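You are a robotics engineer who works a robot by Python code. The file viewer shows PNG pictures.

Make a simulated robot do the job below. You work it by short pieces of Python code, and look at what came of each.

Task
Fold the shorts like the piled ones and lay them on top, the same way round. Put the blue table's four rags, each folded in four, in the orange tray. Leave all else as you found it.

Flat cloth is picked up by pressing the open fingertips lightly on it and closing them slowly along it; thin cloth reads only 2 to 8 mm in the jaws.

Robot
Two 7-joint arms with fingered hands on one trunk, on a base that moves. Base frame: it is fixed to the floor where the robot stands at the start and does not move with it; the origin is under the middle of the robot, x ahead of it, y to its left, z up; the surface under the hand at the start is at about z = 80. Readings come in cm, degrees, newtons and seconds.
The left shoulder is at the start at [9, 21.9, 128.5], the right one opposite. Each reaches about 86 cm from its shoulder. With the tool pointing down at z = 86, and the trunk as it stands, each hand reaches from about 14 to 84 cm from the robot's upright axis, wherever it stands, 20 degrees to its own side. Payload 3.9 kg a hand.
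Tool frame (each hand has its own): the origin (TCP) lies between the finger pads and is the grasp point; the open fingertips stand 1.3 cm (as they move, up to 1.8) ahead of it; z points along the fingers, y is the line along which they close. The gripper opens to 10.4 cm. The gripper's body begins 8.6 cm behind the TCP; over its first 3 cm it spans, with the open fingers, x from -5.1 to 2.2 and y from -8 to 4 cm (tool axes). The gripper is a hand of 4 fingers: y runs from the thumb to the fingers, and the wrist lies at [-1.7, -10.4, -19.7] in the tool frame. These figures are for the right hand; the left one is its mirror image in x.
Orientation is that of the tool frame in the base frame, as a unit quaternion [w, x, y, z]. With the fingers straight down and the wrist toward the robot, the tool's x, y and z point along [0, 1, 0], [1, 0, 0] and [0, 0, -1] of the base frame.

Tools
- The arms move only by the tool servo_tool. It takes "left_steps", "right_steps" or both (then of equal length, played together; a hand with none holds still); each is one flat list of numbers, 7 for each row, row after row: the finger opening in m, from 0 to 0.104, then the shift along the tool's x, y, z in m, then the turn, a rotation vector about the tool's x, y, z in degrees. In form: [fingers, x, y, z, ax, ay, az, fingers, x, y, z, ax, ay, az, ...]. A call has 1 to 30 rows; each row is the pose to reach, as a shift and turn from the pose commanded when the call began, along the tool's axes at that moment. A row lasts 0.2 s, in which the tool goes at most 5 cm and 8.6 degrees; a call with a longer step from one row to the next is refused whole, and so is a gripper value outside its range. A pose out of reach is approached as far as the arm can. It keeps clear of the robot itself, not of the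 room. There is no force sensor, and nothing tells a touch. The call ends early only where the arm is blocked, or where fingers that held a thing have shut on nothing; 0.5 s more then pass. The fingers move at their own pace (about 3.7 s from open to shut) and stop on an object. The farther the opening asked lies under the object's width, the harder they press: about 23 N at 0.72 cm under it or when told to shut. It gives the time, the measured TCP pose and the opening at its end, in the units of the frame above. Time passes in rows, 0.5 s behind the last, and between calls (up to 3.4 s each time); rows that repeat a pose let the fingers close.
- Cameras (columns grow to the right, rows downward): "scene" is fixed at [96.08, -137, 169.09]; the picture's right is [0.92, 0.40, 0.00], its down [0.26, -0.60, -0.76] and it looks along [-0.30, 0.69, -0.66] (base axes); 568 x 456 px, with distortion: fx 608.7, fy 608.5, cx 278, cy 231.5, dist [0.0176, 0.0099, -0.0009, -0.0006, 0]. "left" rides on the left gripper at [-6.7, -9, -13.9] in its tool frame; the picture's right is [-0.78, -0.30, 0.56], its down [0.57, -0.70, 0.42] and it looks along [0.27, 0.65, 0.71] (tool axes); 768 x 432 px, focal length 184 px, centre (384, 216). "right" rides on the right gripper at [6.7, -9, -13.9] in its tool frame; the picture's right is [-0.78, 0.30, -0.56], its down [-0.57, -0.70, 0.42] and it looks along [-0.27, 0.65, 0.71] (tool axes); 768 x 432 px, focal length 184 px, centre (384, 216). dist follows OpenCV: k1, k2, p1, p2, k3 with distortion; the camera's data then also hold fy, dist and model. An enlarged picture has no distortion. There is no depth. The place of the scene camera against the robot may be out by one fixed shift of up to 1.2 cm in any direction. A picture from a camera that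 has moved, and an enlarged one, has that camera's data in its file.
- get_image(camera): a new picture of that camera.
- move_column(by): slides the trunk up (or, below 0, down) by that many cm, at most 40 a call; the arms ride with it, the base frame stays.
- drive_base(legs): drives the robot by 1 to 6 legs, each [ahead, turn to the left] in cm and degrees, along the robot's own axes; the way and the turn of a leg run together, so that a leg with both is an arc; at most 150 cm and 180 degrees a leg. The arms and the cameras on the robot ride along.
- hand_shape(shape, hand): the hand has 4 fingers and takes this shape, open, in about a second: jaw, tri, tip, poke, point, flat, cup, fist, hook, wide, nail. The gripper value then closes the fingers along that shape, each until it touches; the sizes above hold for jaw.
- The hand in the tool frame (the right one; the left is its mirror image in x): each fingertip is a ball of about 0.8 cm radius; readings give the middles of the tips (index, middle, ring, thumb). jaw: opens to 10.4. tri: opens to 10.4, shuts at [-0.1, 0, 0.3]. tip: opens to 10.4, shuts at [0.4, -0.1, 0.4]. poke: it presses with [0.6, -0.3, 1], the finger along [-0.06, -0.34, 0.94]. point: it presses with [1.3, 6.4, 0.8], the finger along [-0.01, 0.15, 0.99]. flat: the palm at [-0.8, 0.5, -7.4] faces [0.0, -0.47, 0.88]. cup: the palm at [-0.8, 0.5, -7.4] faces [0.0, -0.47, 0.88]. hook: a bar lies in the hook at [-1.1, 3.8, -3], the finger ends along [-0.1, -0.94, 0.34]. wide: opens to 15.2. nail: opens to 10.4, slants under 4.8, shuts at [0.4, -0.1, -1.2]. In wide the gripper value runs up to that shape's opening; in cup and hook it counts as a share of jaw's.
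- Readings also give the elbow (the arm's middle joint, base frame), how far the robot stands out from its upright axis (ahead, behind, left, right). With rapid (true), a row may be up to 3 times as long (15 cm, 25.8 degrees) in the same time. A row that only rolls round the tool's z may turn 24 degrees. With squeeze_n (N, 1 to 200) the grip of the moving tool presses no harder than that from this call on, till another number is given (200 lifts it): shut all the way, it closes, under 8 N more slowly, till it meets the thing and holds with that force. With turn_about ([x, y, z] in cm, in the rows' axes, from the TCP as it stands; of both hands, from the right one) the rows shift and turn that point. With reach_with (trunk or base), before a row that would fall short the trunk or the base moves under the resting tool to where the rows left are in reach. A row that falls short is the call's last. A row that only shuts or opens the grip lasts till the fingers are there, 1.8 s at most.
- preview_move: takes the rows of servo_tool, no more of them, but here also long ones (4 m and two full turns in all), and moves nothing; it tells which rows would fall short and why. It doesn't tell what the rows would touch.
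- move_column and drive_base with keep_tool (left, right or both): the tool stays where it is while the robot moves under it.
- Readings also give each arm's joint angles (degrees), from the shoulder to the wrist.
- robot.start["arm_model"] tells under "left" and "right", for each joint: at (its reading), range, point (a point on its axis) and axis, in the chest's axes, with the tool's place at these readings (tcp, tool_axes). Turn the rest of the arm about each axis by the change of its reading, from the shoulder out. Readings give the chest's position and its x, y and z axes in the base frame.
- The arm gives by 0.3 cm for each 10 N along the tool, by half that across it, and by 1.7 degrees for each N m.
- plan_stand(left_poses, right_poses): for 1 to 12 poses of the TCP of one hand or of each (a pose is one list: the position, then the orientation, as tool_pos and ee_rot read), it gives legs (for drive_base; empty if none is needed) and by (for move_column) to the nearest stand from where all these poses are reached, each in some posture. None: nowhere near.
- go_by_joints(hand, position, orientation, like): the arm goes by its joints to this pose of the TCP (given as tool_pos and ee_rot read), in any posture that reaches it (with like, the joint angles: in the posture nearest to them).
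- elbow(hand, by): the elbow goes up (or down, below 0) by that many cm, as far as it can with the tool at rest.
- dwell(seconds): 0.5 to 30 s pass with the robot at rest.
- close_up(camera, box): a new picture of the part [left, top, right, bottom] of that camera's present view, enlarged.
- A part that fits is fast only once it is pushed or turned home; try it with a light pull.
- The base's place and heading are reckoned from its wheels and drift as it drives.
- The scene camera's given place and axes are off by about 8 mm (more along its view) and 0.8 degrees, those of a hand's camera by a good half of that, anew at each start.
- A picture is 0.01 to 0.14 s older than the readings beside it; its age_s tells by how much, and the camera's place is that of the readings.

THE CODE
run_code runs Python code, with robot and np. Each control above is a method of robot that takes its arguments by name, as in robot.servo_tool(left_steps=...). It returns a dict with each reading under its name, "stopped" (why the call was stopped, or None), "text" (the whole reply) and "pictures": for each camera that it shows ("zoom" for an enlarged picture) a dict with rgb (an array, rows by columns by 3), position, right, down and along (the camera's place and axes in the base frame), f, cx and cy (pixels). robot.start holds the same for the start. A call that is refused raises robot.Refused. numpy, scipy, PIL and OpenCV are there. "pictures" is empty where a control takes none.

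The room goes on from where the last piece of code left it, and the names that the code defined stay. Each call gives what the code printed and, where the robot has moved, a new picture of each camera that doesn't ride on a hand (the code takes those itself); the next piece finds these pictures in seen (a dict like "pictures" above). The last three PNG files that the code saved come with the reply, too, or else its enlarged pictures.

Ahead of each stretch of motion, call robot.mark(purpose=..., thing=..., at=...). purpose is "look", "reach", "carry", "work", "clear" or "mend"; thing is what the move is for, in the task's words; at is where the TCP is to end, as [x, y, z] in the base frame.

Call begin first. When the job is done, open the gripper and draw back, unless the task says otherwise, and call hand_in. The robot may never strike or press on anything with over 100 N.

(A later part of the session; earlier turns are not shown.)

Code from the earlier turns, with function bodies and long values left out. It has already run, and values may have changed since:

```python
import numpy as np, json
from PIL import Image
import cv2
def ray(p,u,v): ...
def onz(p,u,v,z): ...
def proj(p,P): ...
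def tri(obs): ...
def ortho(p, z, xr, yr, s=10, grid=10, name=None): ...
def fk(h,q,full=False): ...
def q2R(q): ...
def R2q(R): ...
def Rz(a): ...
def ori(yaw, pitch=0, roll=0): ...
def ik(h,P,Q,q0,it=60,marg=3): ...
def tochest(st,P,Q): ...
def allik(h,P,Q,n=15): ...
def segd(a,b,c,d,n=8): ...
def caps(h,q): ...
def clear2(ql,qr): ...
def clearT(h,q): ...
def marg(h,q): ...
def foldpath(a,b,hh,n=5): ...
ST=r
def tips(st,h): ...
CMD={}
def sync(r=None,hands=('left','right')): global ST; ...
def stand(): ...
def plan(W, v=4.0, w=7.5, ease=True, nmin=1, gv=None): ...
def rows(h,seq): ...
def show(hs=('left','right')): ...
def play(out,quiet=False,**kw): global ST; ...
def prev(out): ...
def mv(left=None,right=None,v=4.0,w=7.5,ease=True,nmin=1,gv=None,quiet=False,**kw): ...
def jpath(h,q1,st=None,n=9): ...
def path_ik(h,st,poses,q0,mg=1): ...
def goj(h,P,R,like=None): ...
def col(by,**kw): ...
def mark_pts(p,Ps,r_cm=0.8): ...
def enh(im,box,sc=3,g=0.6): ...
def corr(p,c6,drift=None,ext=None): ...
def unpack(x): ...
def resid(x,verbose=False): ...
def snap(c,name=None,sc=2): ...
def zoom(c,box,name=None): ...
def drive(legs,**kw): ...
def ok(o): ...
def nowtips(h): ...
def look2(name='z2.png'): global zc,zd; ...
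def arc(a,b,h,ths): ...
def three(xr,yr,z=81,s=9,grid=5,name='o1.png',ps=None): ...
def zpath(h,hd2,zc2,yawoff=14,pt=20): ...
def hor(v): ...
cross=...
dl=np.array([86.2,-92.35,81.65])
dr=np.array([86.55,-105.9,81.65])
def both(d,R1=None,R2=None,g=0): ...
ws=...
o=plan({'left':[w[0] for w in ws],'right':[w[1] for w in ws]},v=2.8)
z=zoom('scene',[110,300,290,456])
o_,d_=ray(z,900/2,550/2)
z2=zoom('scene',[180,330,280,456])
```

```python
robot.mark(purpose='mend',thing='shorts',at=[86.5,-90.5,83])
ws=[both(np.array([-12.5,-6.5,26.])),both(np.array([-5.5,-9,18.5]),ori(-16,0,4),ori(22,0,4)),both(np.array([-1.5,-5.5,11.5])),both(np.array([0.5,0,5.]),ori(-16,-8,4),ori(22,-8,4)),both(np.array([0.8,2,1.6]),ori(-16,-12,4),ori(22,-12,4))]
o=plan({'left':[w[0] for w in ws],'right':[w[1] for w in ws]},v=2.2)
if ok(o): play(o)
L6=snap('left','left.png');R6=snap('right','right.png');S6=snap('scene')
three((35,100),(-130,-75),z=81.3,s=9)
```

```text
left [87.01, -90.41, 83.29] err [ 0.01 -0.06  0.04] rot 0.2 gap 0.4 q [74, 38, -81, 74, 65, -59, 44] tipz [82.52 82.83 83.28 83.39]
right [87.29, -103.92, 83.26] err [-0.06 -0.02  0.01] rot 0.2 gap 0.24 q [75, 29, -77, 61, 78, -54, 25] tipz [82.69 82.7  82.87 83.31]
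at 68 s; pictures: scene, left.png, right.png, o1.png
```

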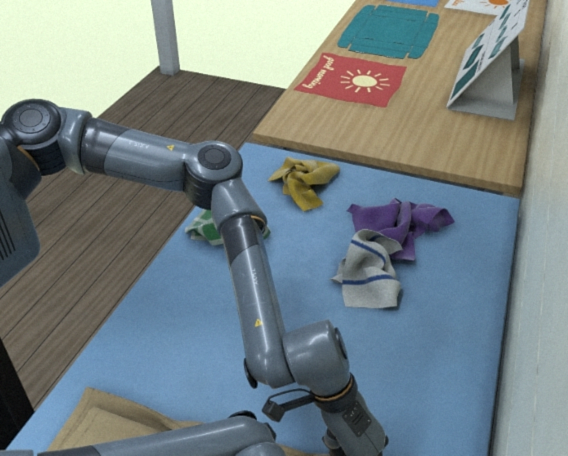

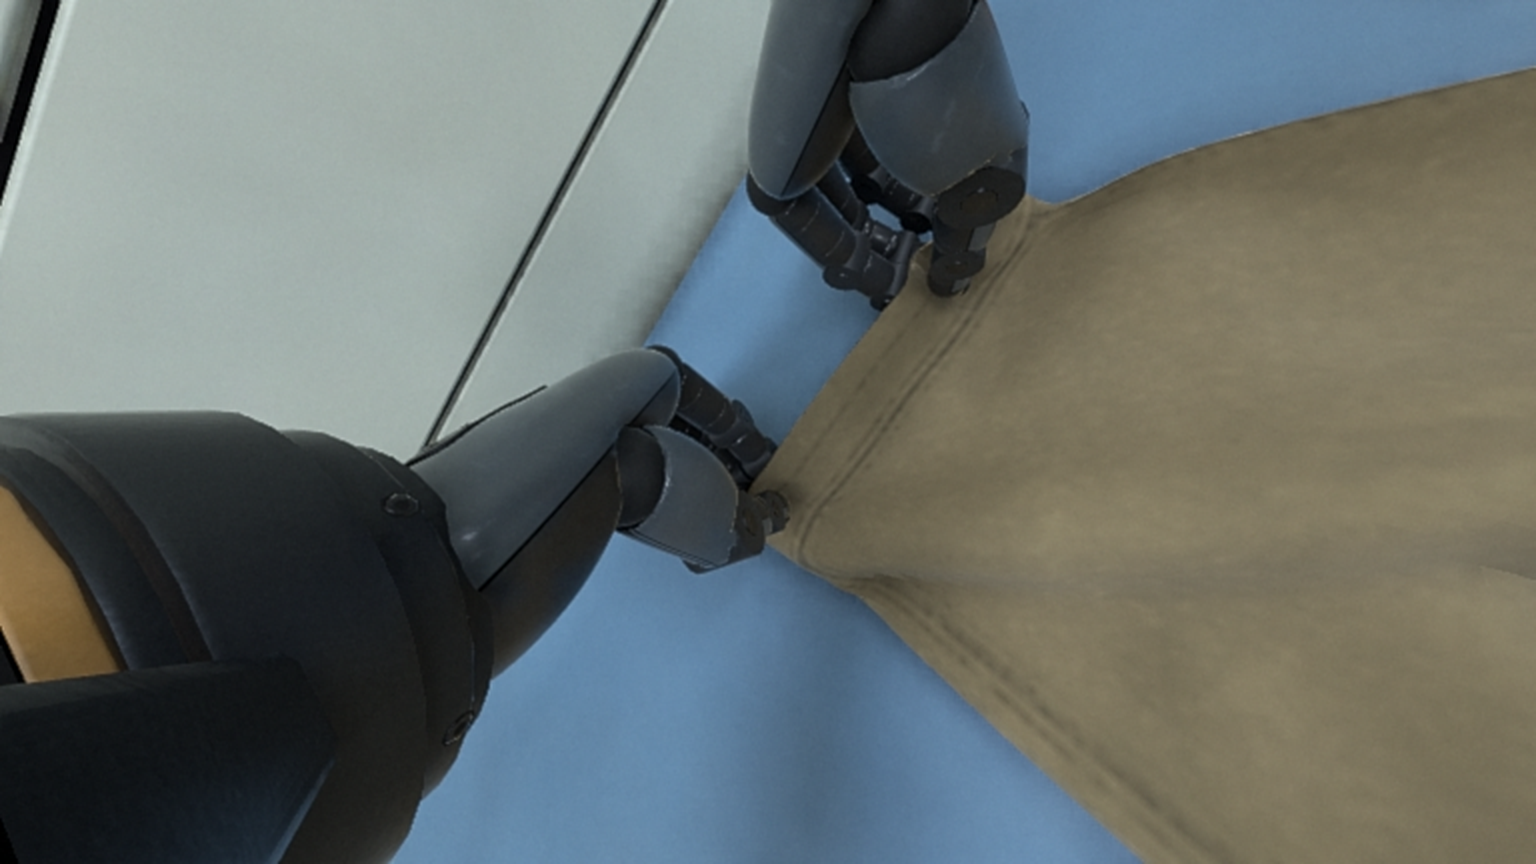

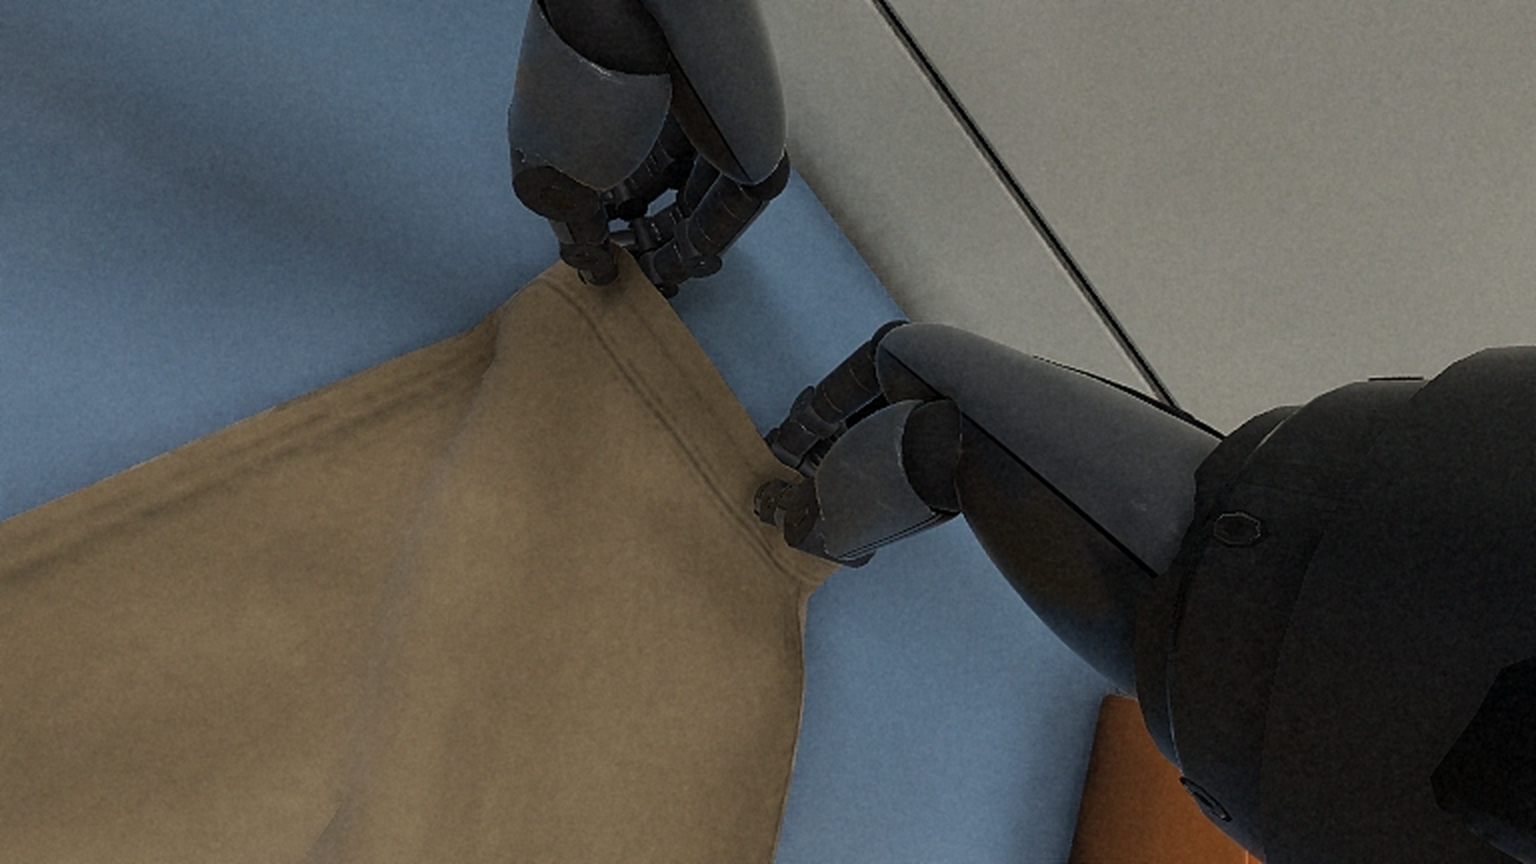

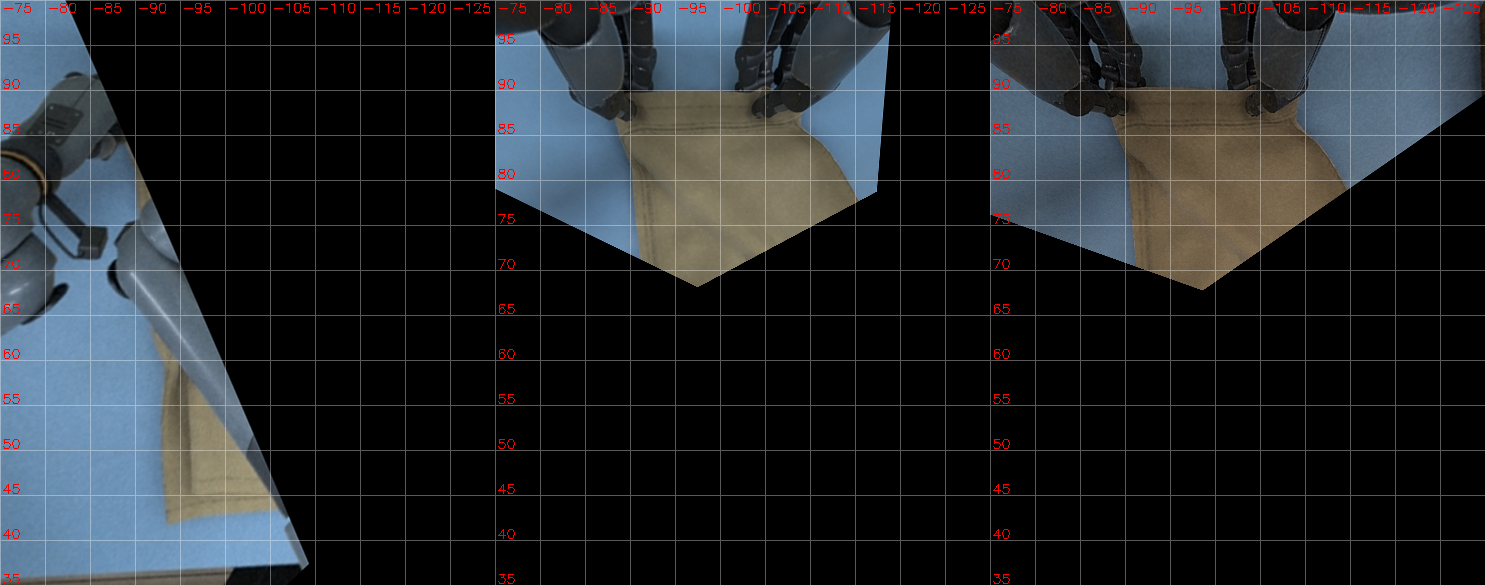

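```python
robot.mark(purpose='mend',thing='shorts',at=[66,-80,100])
o=plan({'left':[([87.6,-90.4,83.6],None,3.5),([88,-90,89],None,4),([72,-82,99],ori(-35,0,4),4)],'right':[([87.9,-103.9,83.6],None,3.5),([88,-104.5,89],None,4),([70,-120,99],ori(40,0,4),4)]},v=3.5,gv=0.55)
if ok(o): play(o)
L6=snap('left','left.png');R6=snap('right','right.png');S6=snap('scene')
three((35,100),(-130,-75),z=81.3,s=9)
```

```text
left [72.04, -82.06, 99.05] err [ 0.04 -0.06  0.05] rot 0.4 gap 4.04 q [68, 86, -66, 131, 71, -53, 36] tipz [98.58 98.72 99.25 98.82]
right [69.9, -120.08, 99.04] err [-0.1  -0.08  0.04] rot 0.1 gap 3.68 q [64, 90, -59, 122, 100, -49, 4] tipz [98.65 98.59 98.68 98.76]
at 73 s; pictures: scene, left.png, right.png, o1.png
```

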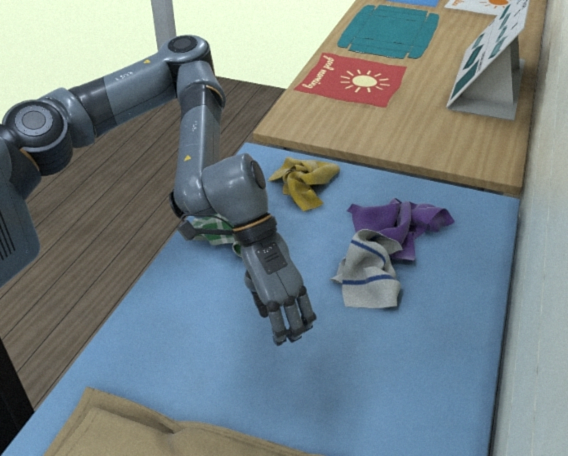

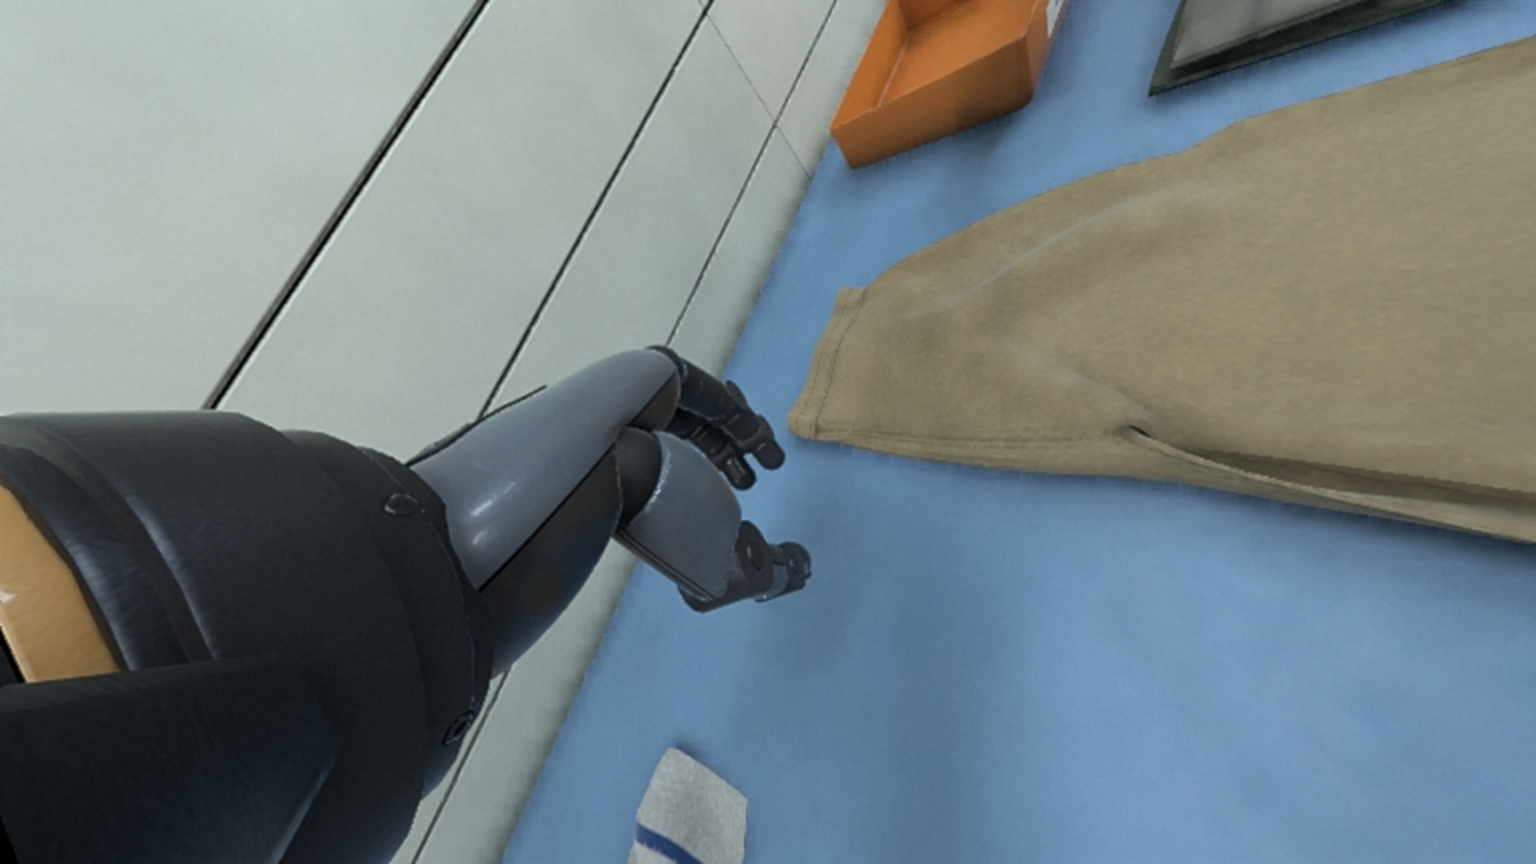

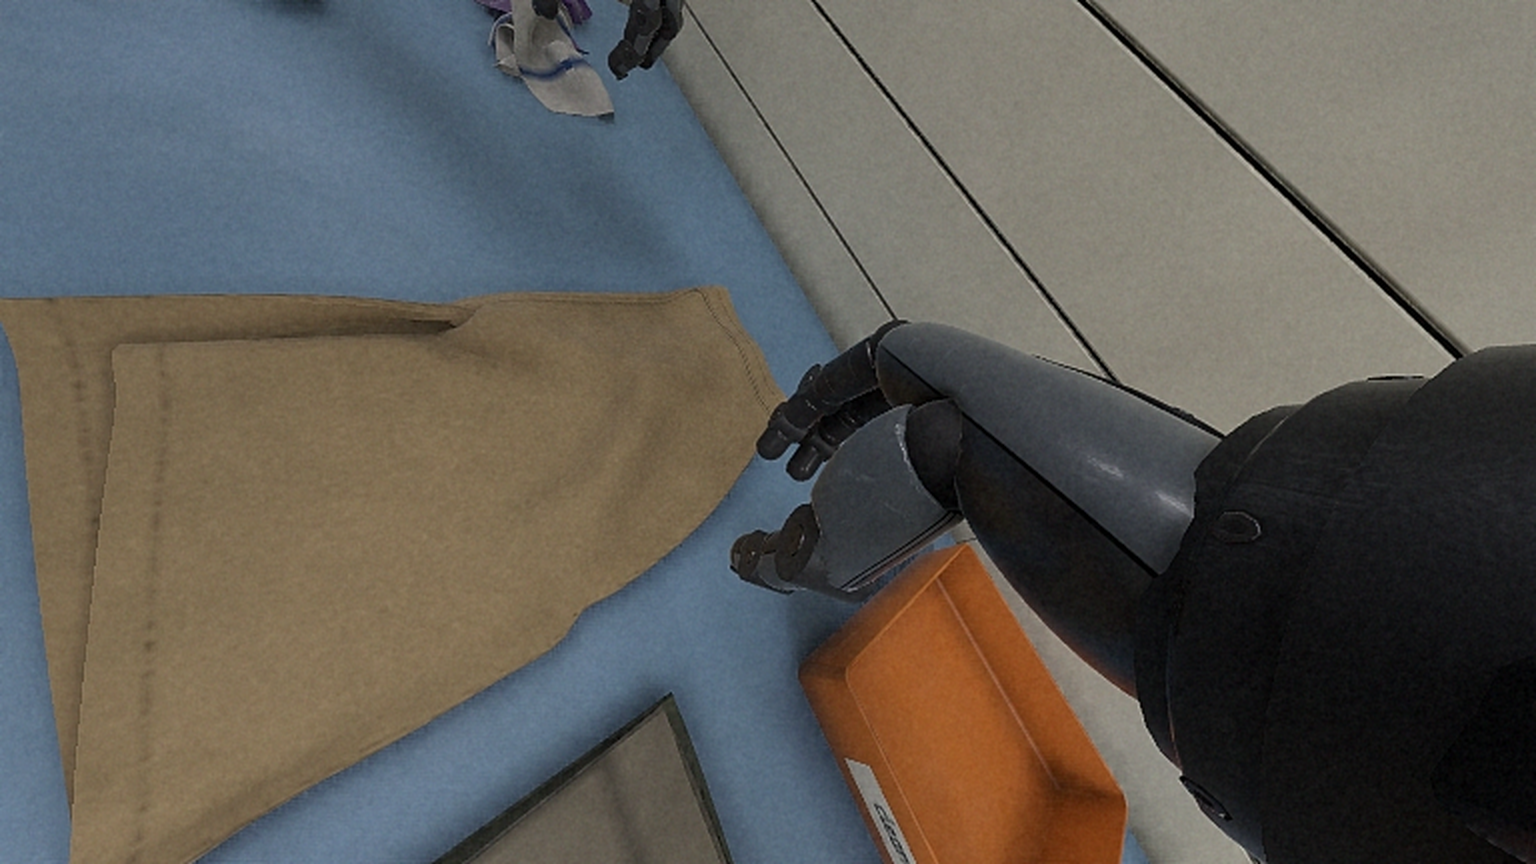

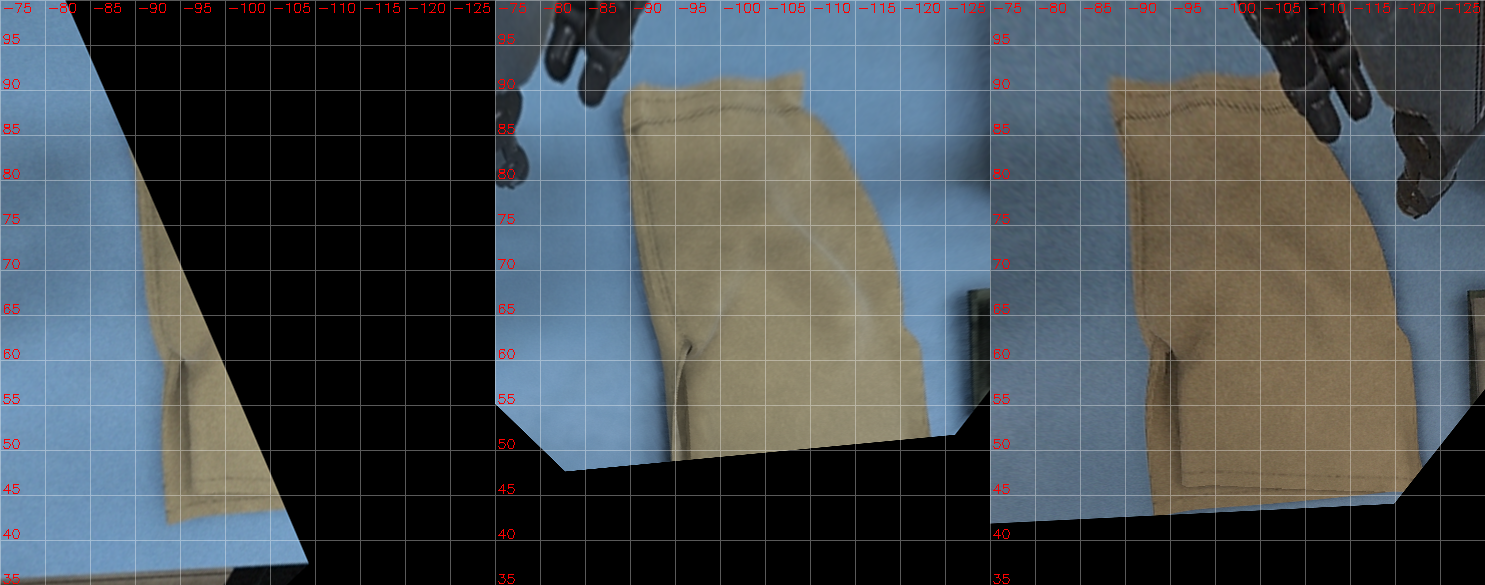

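```python
zL=zoom('left',[385,40,640,260]); zR=zoom('right',[180,130,410,350])
def cen(im,s=25,k=4):
    g=im.astype(float); b=cv2.GaussianBlur(g,(0,0),s); sm=cv2.GaussianBlur(g,(0,0),1.5)
    return np.clip(b+k*(sm-b),0,255).astype(np.uint8)
a=ortho(zL,82,(48,95),(-125,-85),s=16,grid=0);b=ortho(zR,82,(48,95),(-125,-85),s=16,grid=0)
Image.fromarray(np.hstack([cen(a,40,3),cen(b,40,4)])).save('o1.png')
Image.fromarray(np.vstack([zL['rgb'],zR['rgb']])).save('z1.png')
```

```text
at 73 s; pictures: o1.png, z1.png
```

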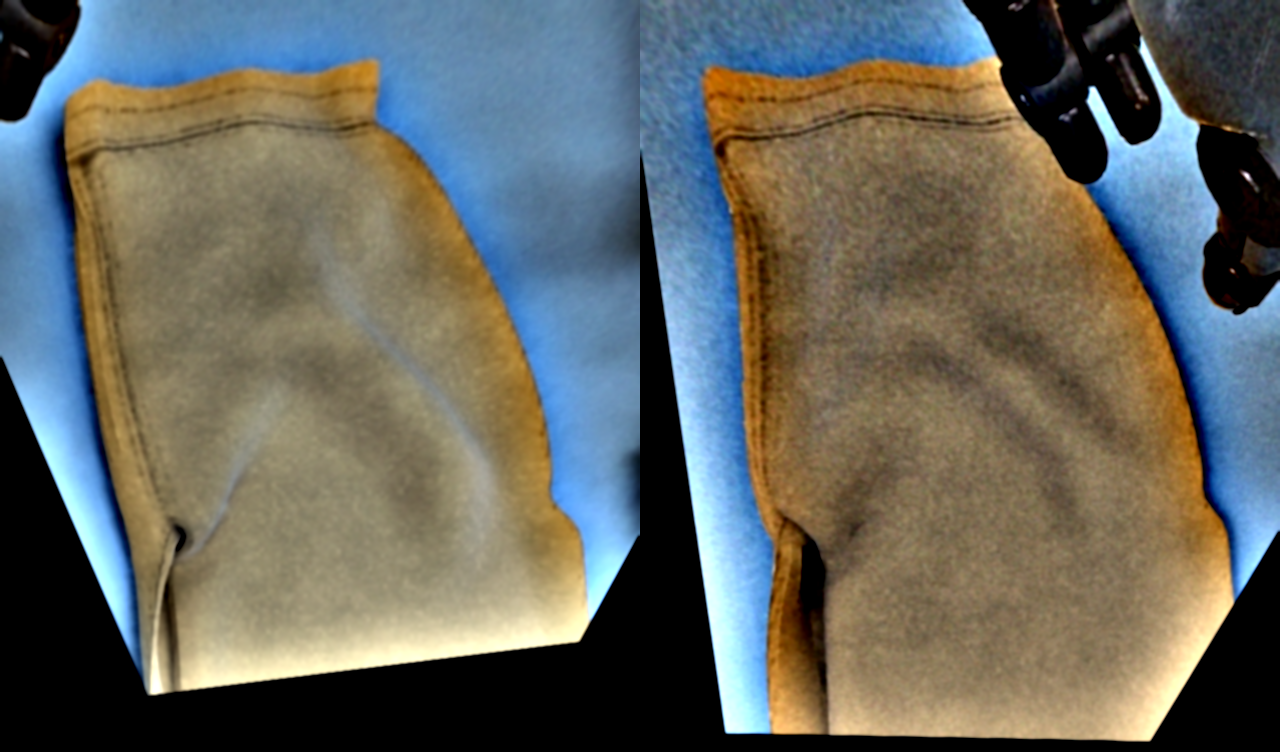

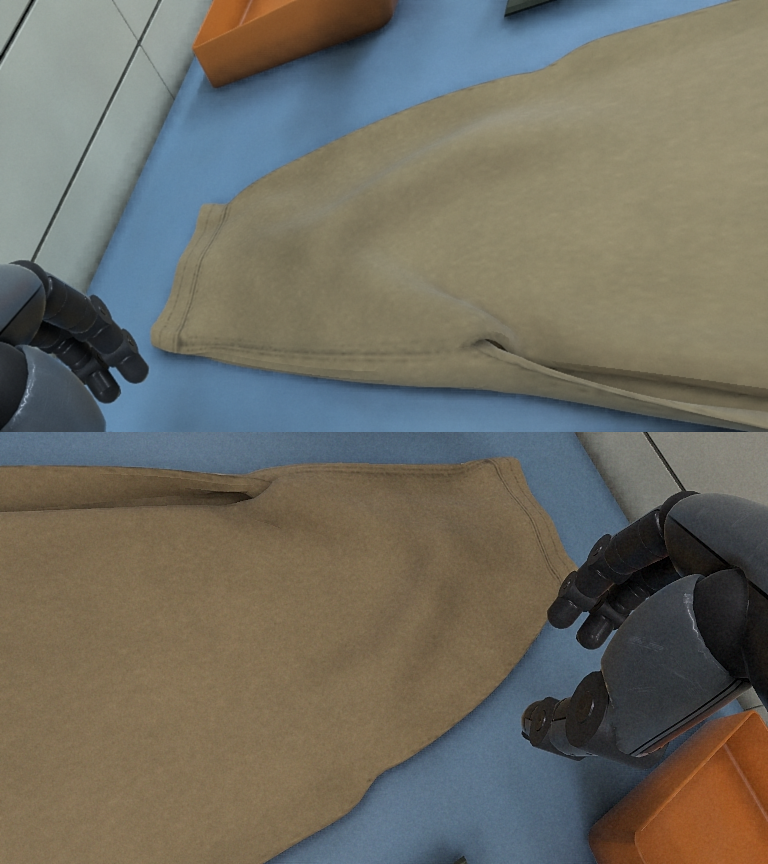

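```python
print(tri([(zL,205,203),(zR,575,570-432)]), tri([(zL,553,67),(zR,378,773-432)]), tri([(zL,152,340),(zR,521,457-432)]), tri([(zL,487,343),(zR,268,485-432)]))
robot.mark(purpose='mend',thing='shorts',at=[87.5,-107,89])
drive([[0,-16]])
o=plan({'left':[([87,-106,89],ori(-87,0,10),3.2)],'right':[([56,-121,89],ori(95,5,0),3.2)]},v=3.5)
if ok(o): play(o)
L6=snap('left','left.png');R6=snap('right','right.png');S6=snap('scene')
three((35,100),(-130,-75),z=81.3,s=9)
```

```text
(array([  89.86424163, -107.89282909,   82.9767758 ]), [0.006792524450050306, 0.006792524450039507]) (array([  63.72190755, -120.15253585,   81.38364398]), [0.3892897657343875, 0.3892897657343731]) (array([ 89.95850461, -89.78398958,  82.30537406]), [0.9180736609832729, 0.918073660983252]) (array([ 61.87039284, -95.67848627,  83.37826678]), [0.4173860590545202, 0.4173860590544986])
[16.49, -96.3, -19.3] [ 16.44 -96.31 -19.35 114.74]
left [87.01, -106.0, 89.04] err [0.01 0.   0.04] rot 0.2 gap 3.48 q [69, 53, -67, 81, 96, -49, -35] tipz [88.49 88.95 89.62 88.76]
right [55.99, -121.02, 88.97] err [-0.01 -0.02 -0.03] rot 0.3 gap 3.2 q [57, 68, -58, 114, 120, -68, -66] tipz [88.82 88.75 89.07 88.36]
at 78 s; pictures: scene, left.png, right.png, o1.png
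```

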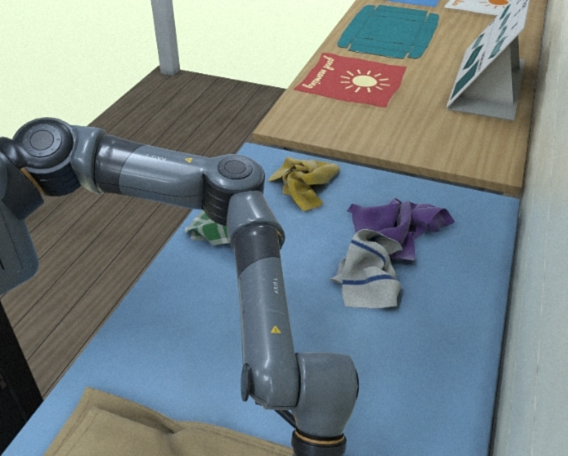

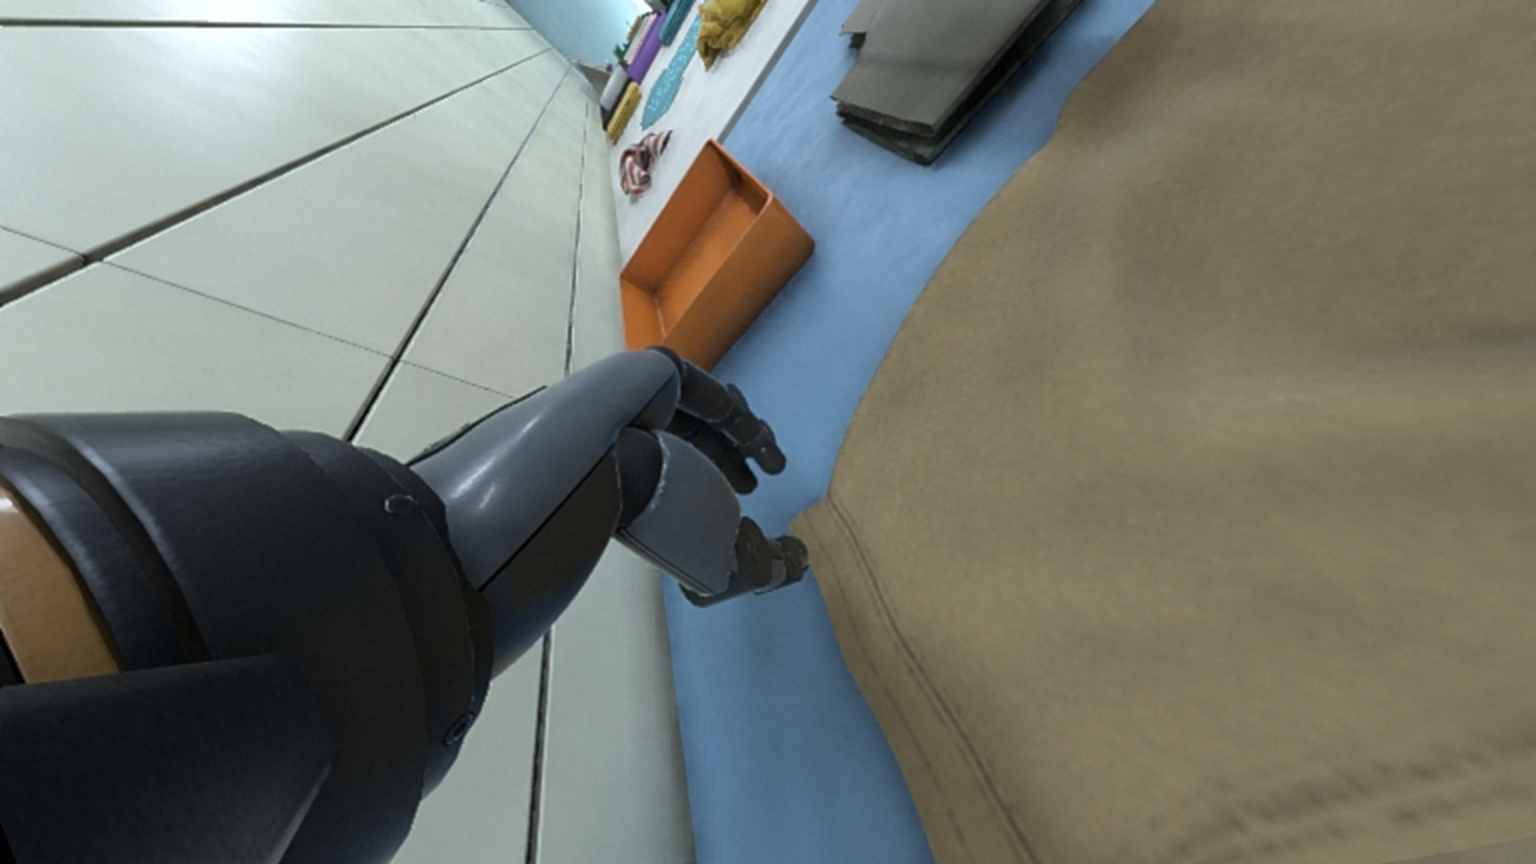

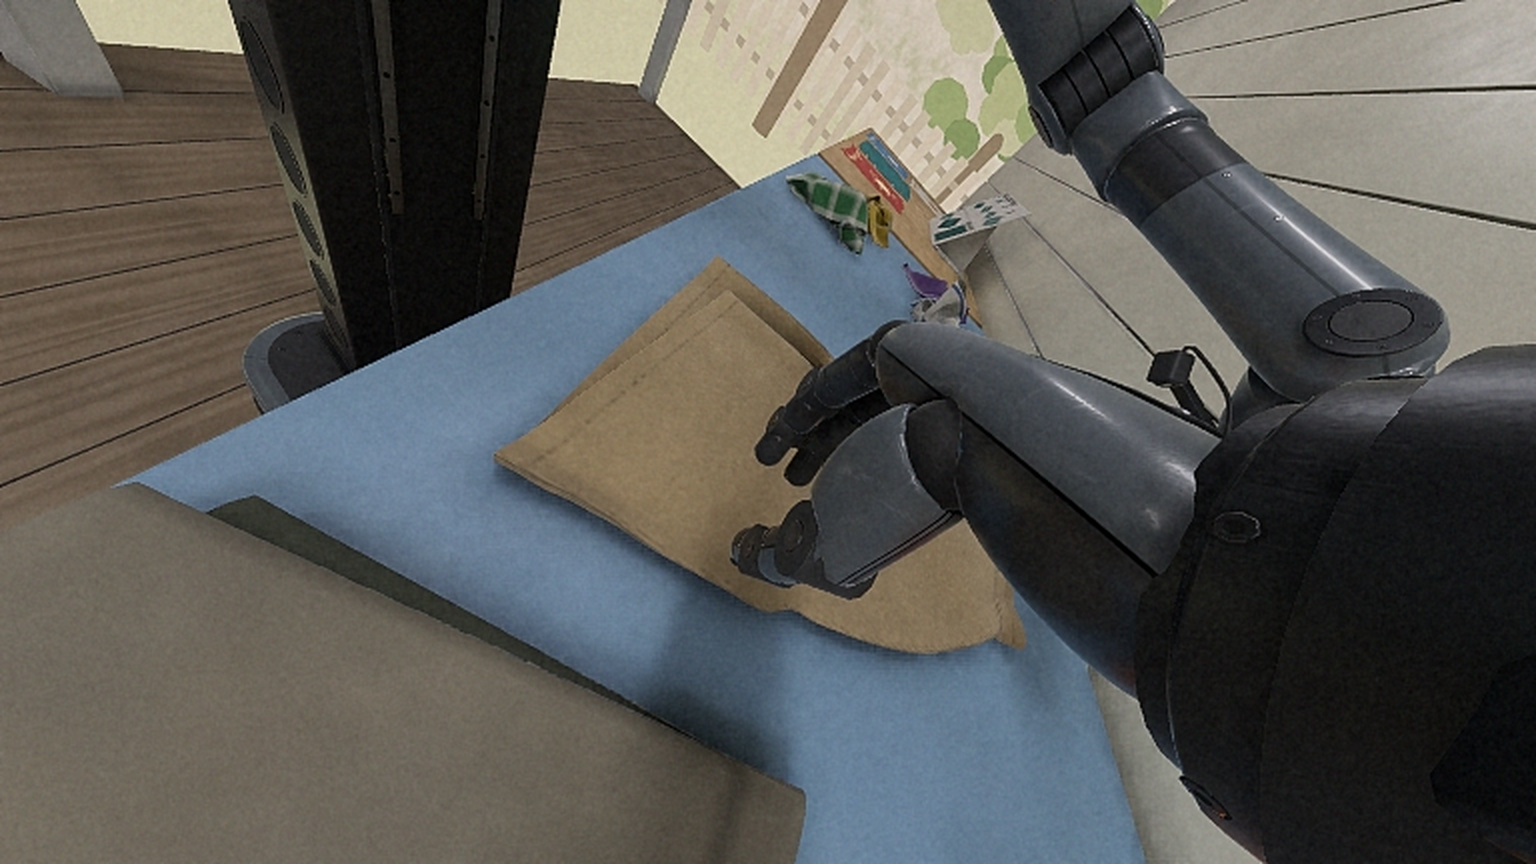

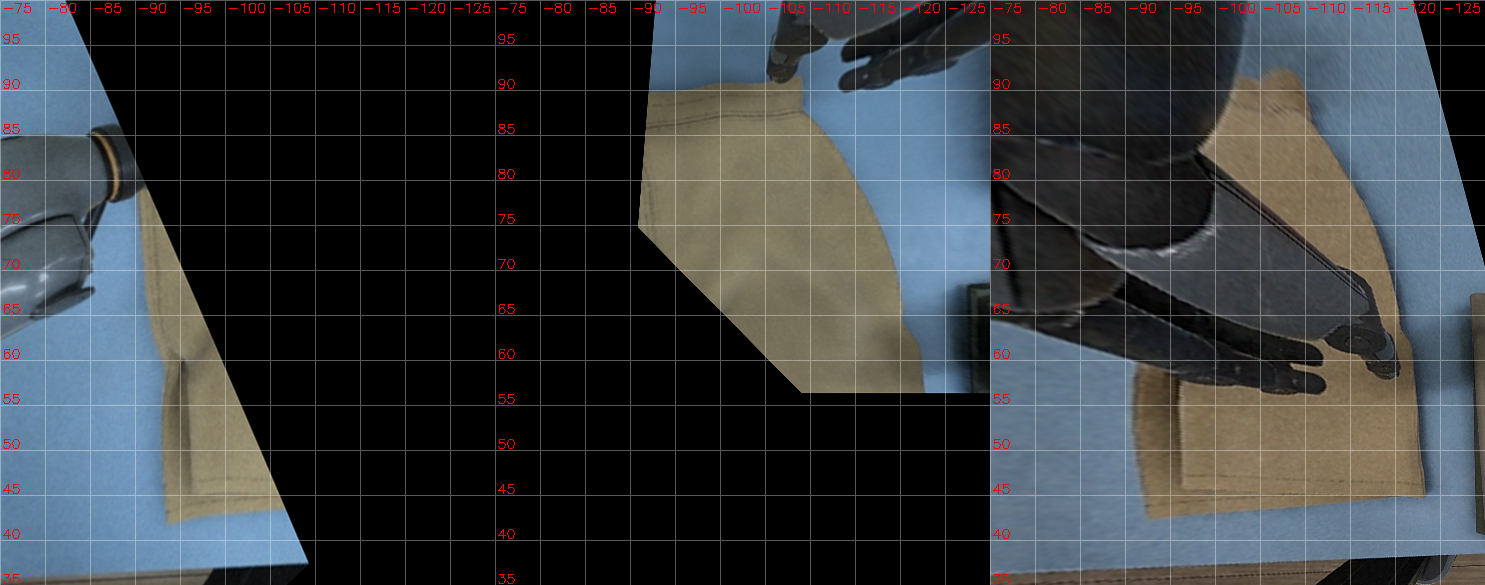

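```python
z=zoom('right',[240,215,400,315]); Image.fromarray(enh(z['rgb'],[0,0,768,432],2,0.55)).save('z1.png')
print(tri([(L6,790/2,524/2),(zL,205,203),(zR,575,570-432)]),tri([(L6,830/2,494/2),(zL,228,203),(R6,997/2,638/2)]))
print(tri([(R6,495/2,457/2),(zR,0,0)][:1]+[(R6,495/2,457/2)]) if False else onz(R6,495/2,457/2,81.5))
```

```text
(array([  90.01779369, -107.89790788,   82.95665707]), [0.19320758748817995, 0.11658817967615762, 0.09664965008234634]) (array([  88.24616586, -109.6023184 ,   80.53151781]), [0.3824339074334835, 0.26558169475660576, 0.17183218404935297])
[  44.96390318 -123.32869921   81.5       ]
at 78 s; pictures: z1.png
```

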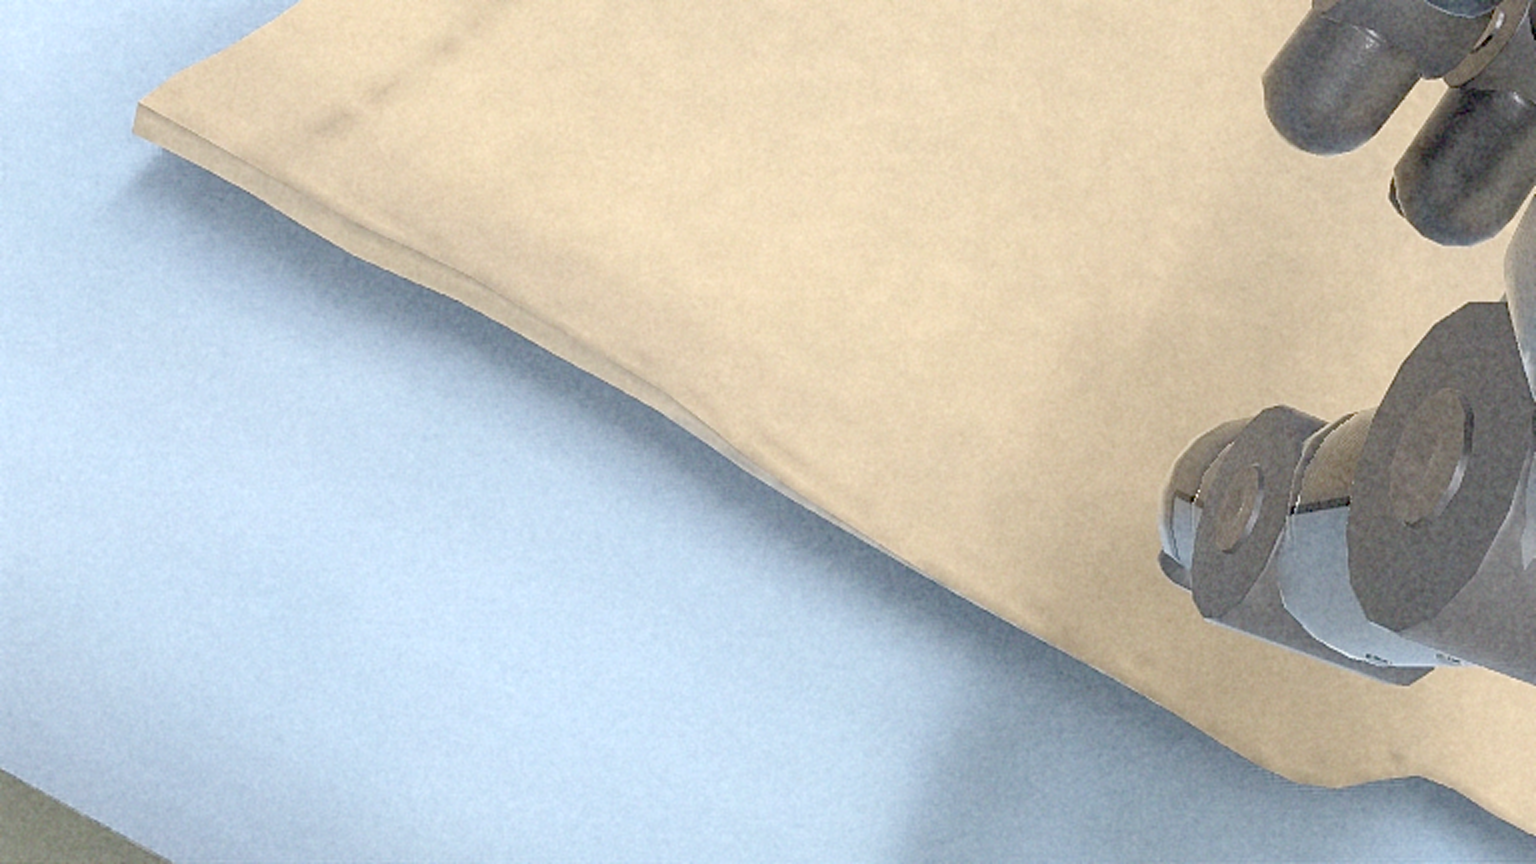

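```python
robot.mark(purpose='mend',thing='shorts',at=[87.4,-105.8,81.8])
RL=ori(-87,0,8);RR=ori(95,0,0)
pl=np.array([87.4,-107.5,81.8]);pr=np.array([50.0,-121.7,82.0])
o=plan({'left':[(pl+[0,-.3,3.5],RL,3.6),(pl,None,3.6)],'right':[(pr+[0,0,3.5],RR,2.8),(pr,None,2.8)]},v=[2,0.9])
if ok(o):
    play(o); look2('z1.png')
    mv(left=[(pl-1.7*hor(RL[:,1])-[0,0,.1],None,0),(None,None,0)],right=[(pr+1.3*hor(RR[:,1]),None,0),(None,None,0)],v=0.25,gv=0.4,ease=False)
    print(ST['left_fingertips'],ST['right_fingertips']); look2()
```

```text
left [87.45, -107.49, 81.8] err [ 0.05  0.01 -0.  ] rot 0.2 gap 3.64 q [65, 44, -68, 69, 97, -46, -41] tipz [81.24 81.64 82.25 81.49]
right [50.05, -121.65, 82.03] err [0.05 0.05 0.03] rot 0.4 gap 2.72 q [50, 73, -64, 124, 110, -60, -64] tipz [81.57 81.62 81.88 81.71]
left [87.36, -105.77, 81.74] err [0.05 0.03 0.04] rot 0.2 gap 0.36 q [65, 47, -68, 72, 98, -46, -42] tipz [81.26 81.7  82.12 81.85]
right [49.88, -120.43, 82.03] err [-0.01 -0.03  0.03] rot 0.4 gap 0.4 q [50, 72, -64, 126, 108, -59, -62] tipz [81.63 81.71 81.9  82.  ]
[[-0.81, 0.94, 0.37], [1.13, 0.82, 0.19], [3.03, 0.67, 0.03], [0.02, 0.14, -0.11]] [[0.79, 1.07, 0.41], [-1.15, 0.78, 0.32], [-3.03, 0.6, 0.12], [-0.07, -0.07, 0.03]]
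at 83 s; pictures: scene, z1.png, z2.png
```

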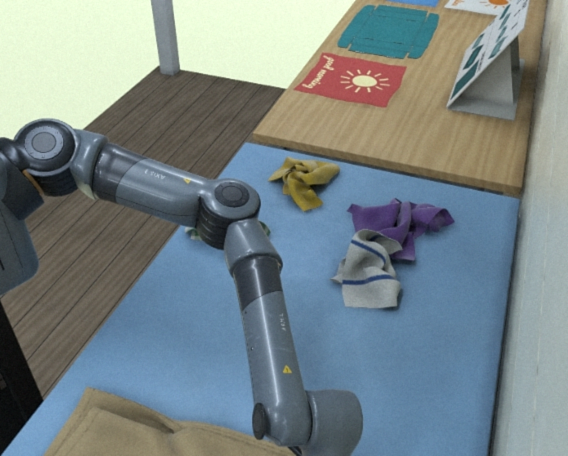

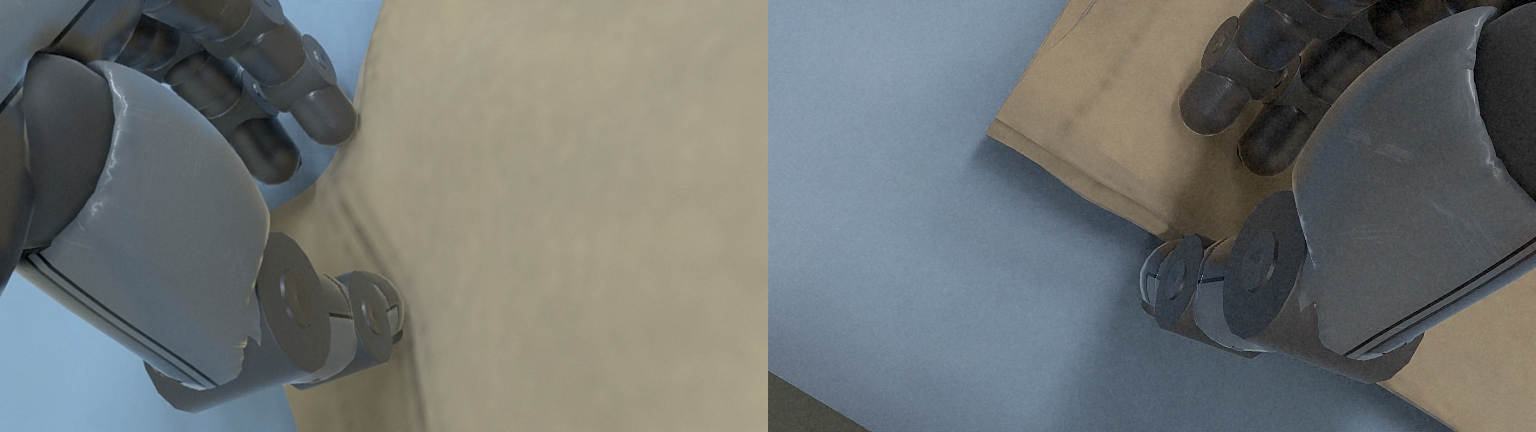

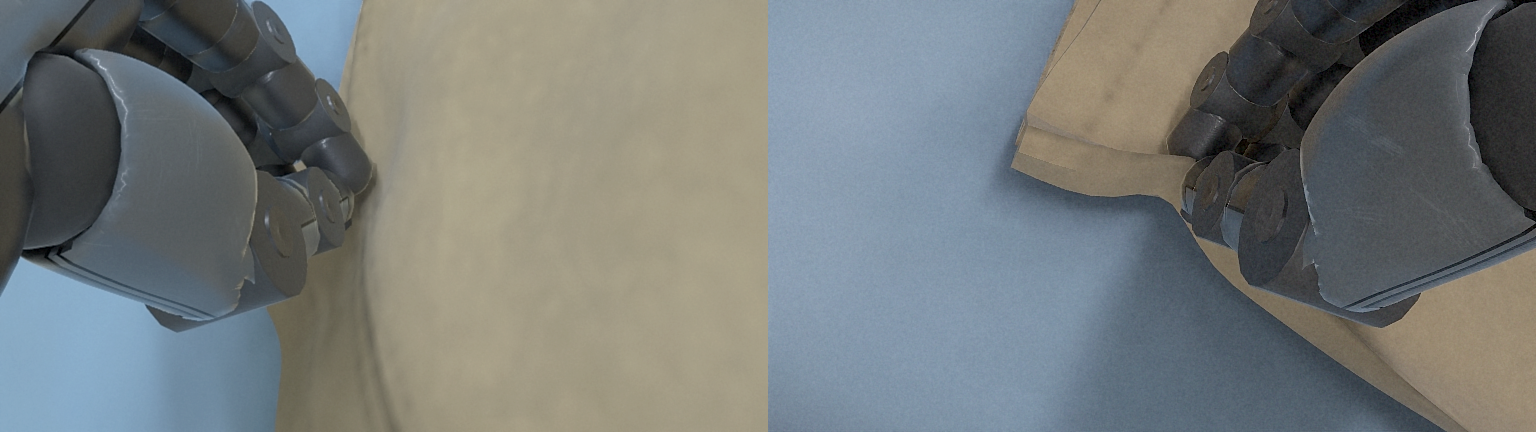

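```python
mv(left=[([87.2,-105.0,88],None,0)],right=[([49.9,-119.0,89],None,0)],v=2)
L6=snap('left','left.png');R6=snap('right','right.png'); look2()
```

```text
STOPPED stopped in row 5 (left hand): the held thing left the tool; the commanded pose is now the measured one
clock: 84.1
left_tool_pos: [87.22, -105.02, 87.24]
left_ee_rot: [-0.002, 0.997, 0.026, 0.068]
left_finger_gap: 0.0
left_shape: jaw
left_fingertips: [[-0.73, 0.71, 0.37], [1.07, 0.57, 0.42], [3.0, 0.39, 0.08], [0.04, -0.39, 0.25]]
left_joint angles: [67.1, 52.3, -66.1, 77.9, 98.5, -50.0, -38.5]
left_elbow: [59.9, -70.99, 111.9]
right_tool_pos: [49.9, -119.13, 88.17]
right_ee_rot: [-0.001, -0.041, 0.999, 0.0]
right_finger_gap: 0.24
right_shape: jaw
right_fingertips: [[0.84, 0.91, 0.42], [-1.15, 0.78, 0.32], [-2.99, 0.39, 0.1], [-0.05, 0.04, -0.03]]
right_joint angles: [54.4, 75.2, -58.8, 130.2, 
left [87.22, -105.02, 87.24] err [0. 0. 0.] rot 0.0 gap 0.0 q [67, 52, -66, 78, 98, -50, -38] tipz [86.77 86.97 87.57 87.  ]
right [49.9, -119.13, 88.17] err [0. 0. 0.] rot 0.0 gap 0.24 q [54, 75, -59, 130, 113, -62, -57] tipz [87.75 87.85 88.06 88.2 ]
Traceback (most recent call last):
  File "code48", line 2, in <module>
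    mv(left=[([87.2,-105.0,88],None,0)],right=[([49.9,-119.0,89],None,0)],v=2)
    ~~^^^^^^^^^^^^^^^^^^^^^^^^^^^^^^^^^^^^^^^^^^^^^^^^^^^^^^^^^^^^^^^^^^^^^^^^
  File "code15", line 72, in mv
    return play(plan(W,v,w,ease,nmin,gv),quiet,**kw)
  File "code15", line 62, in play
    print('STOPPED',r['stopped']); print(r['text'][:600]); sync(r,list(out)); show(list(out)); raise RuntimeError('stopped')
                                                                                               ^^^^^^^^^^^^^^^^^^^^^^^^^^^^^
RuntimeError: stopped
at 84 s; pictures: scene
```

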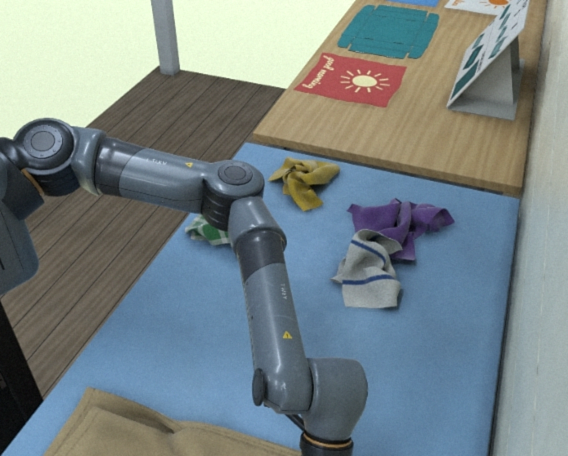

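```python
L7=snap('left','left.png');R7=snap('right','right.png')
Image.fromarray(np.hstack([ortho(L7,82,(70,100),(-125,-90),s=16,grid=5),ortho(L6,82,(70,100),(-125,-90),s=16,grid=5)])).save('o1.png')
```

```text
at 87 s; pictures: left.png, right.png, o1.png
```

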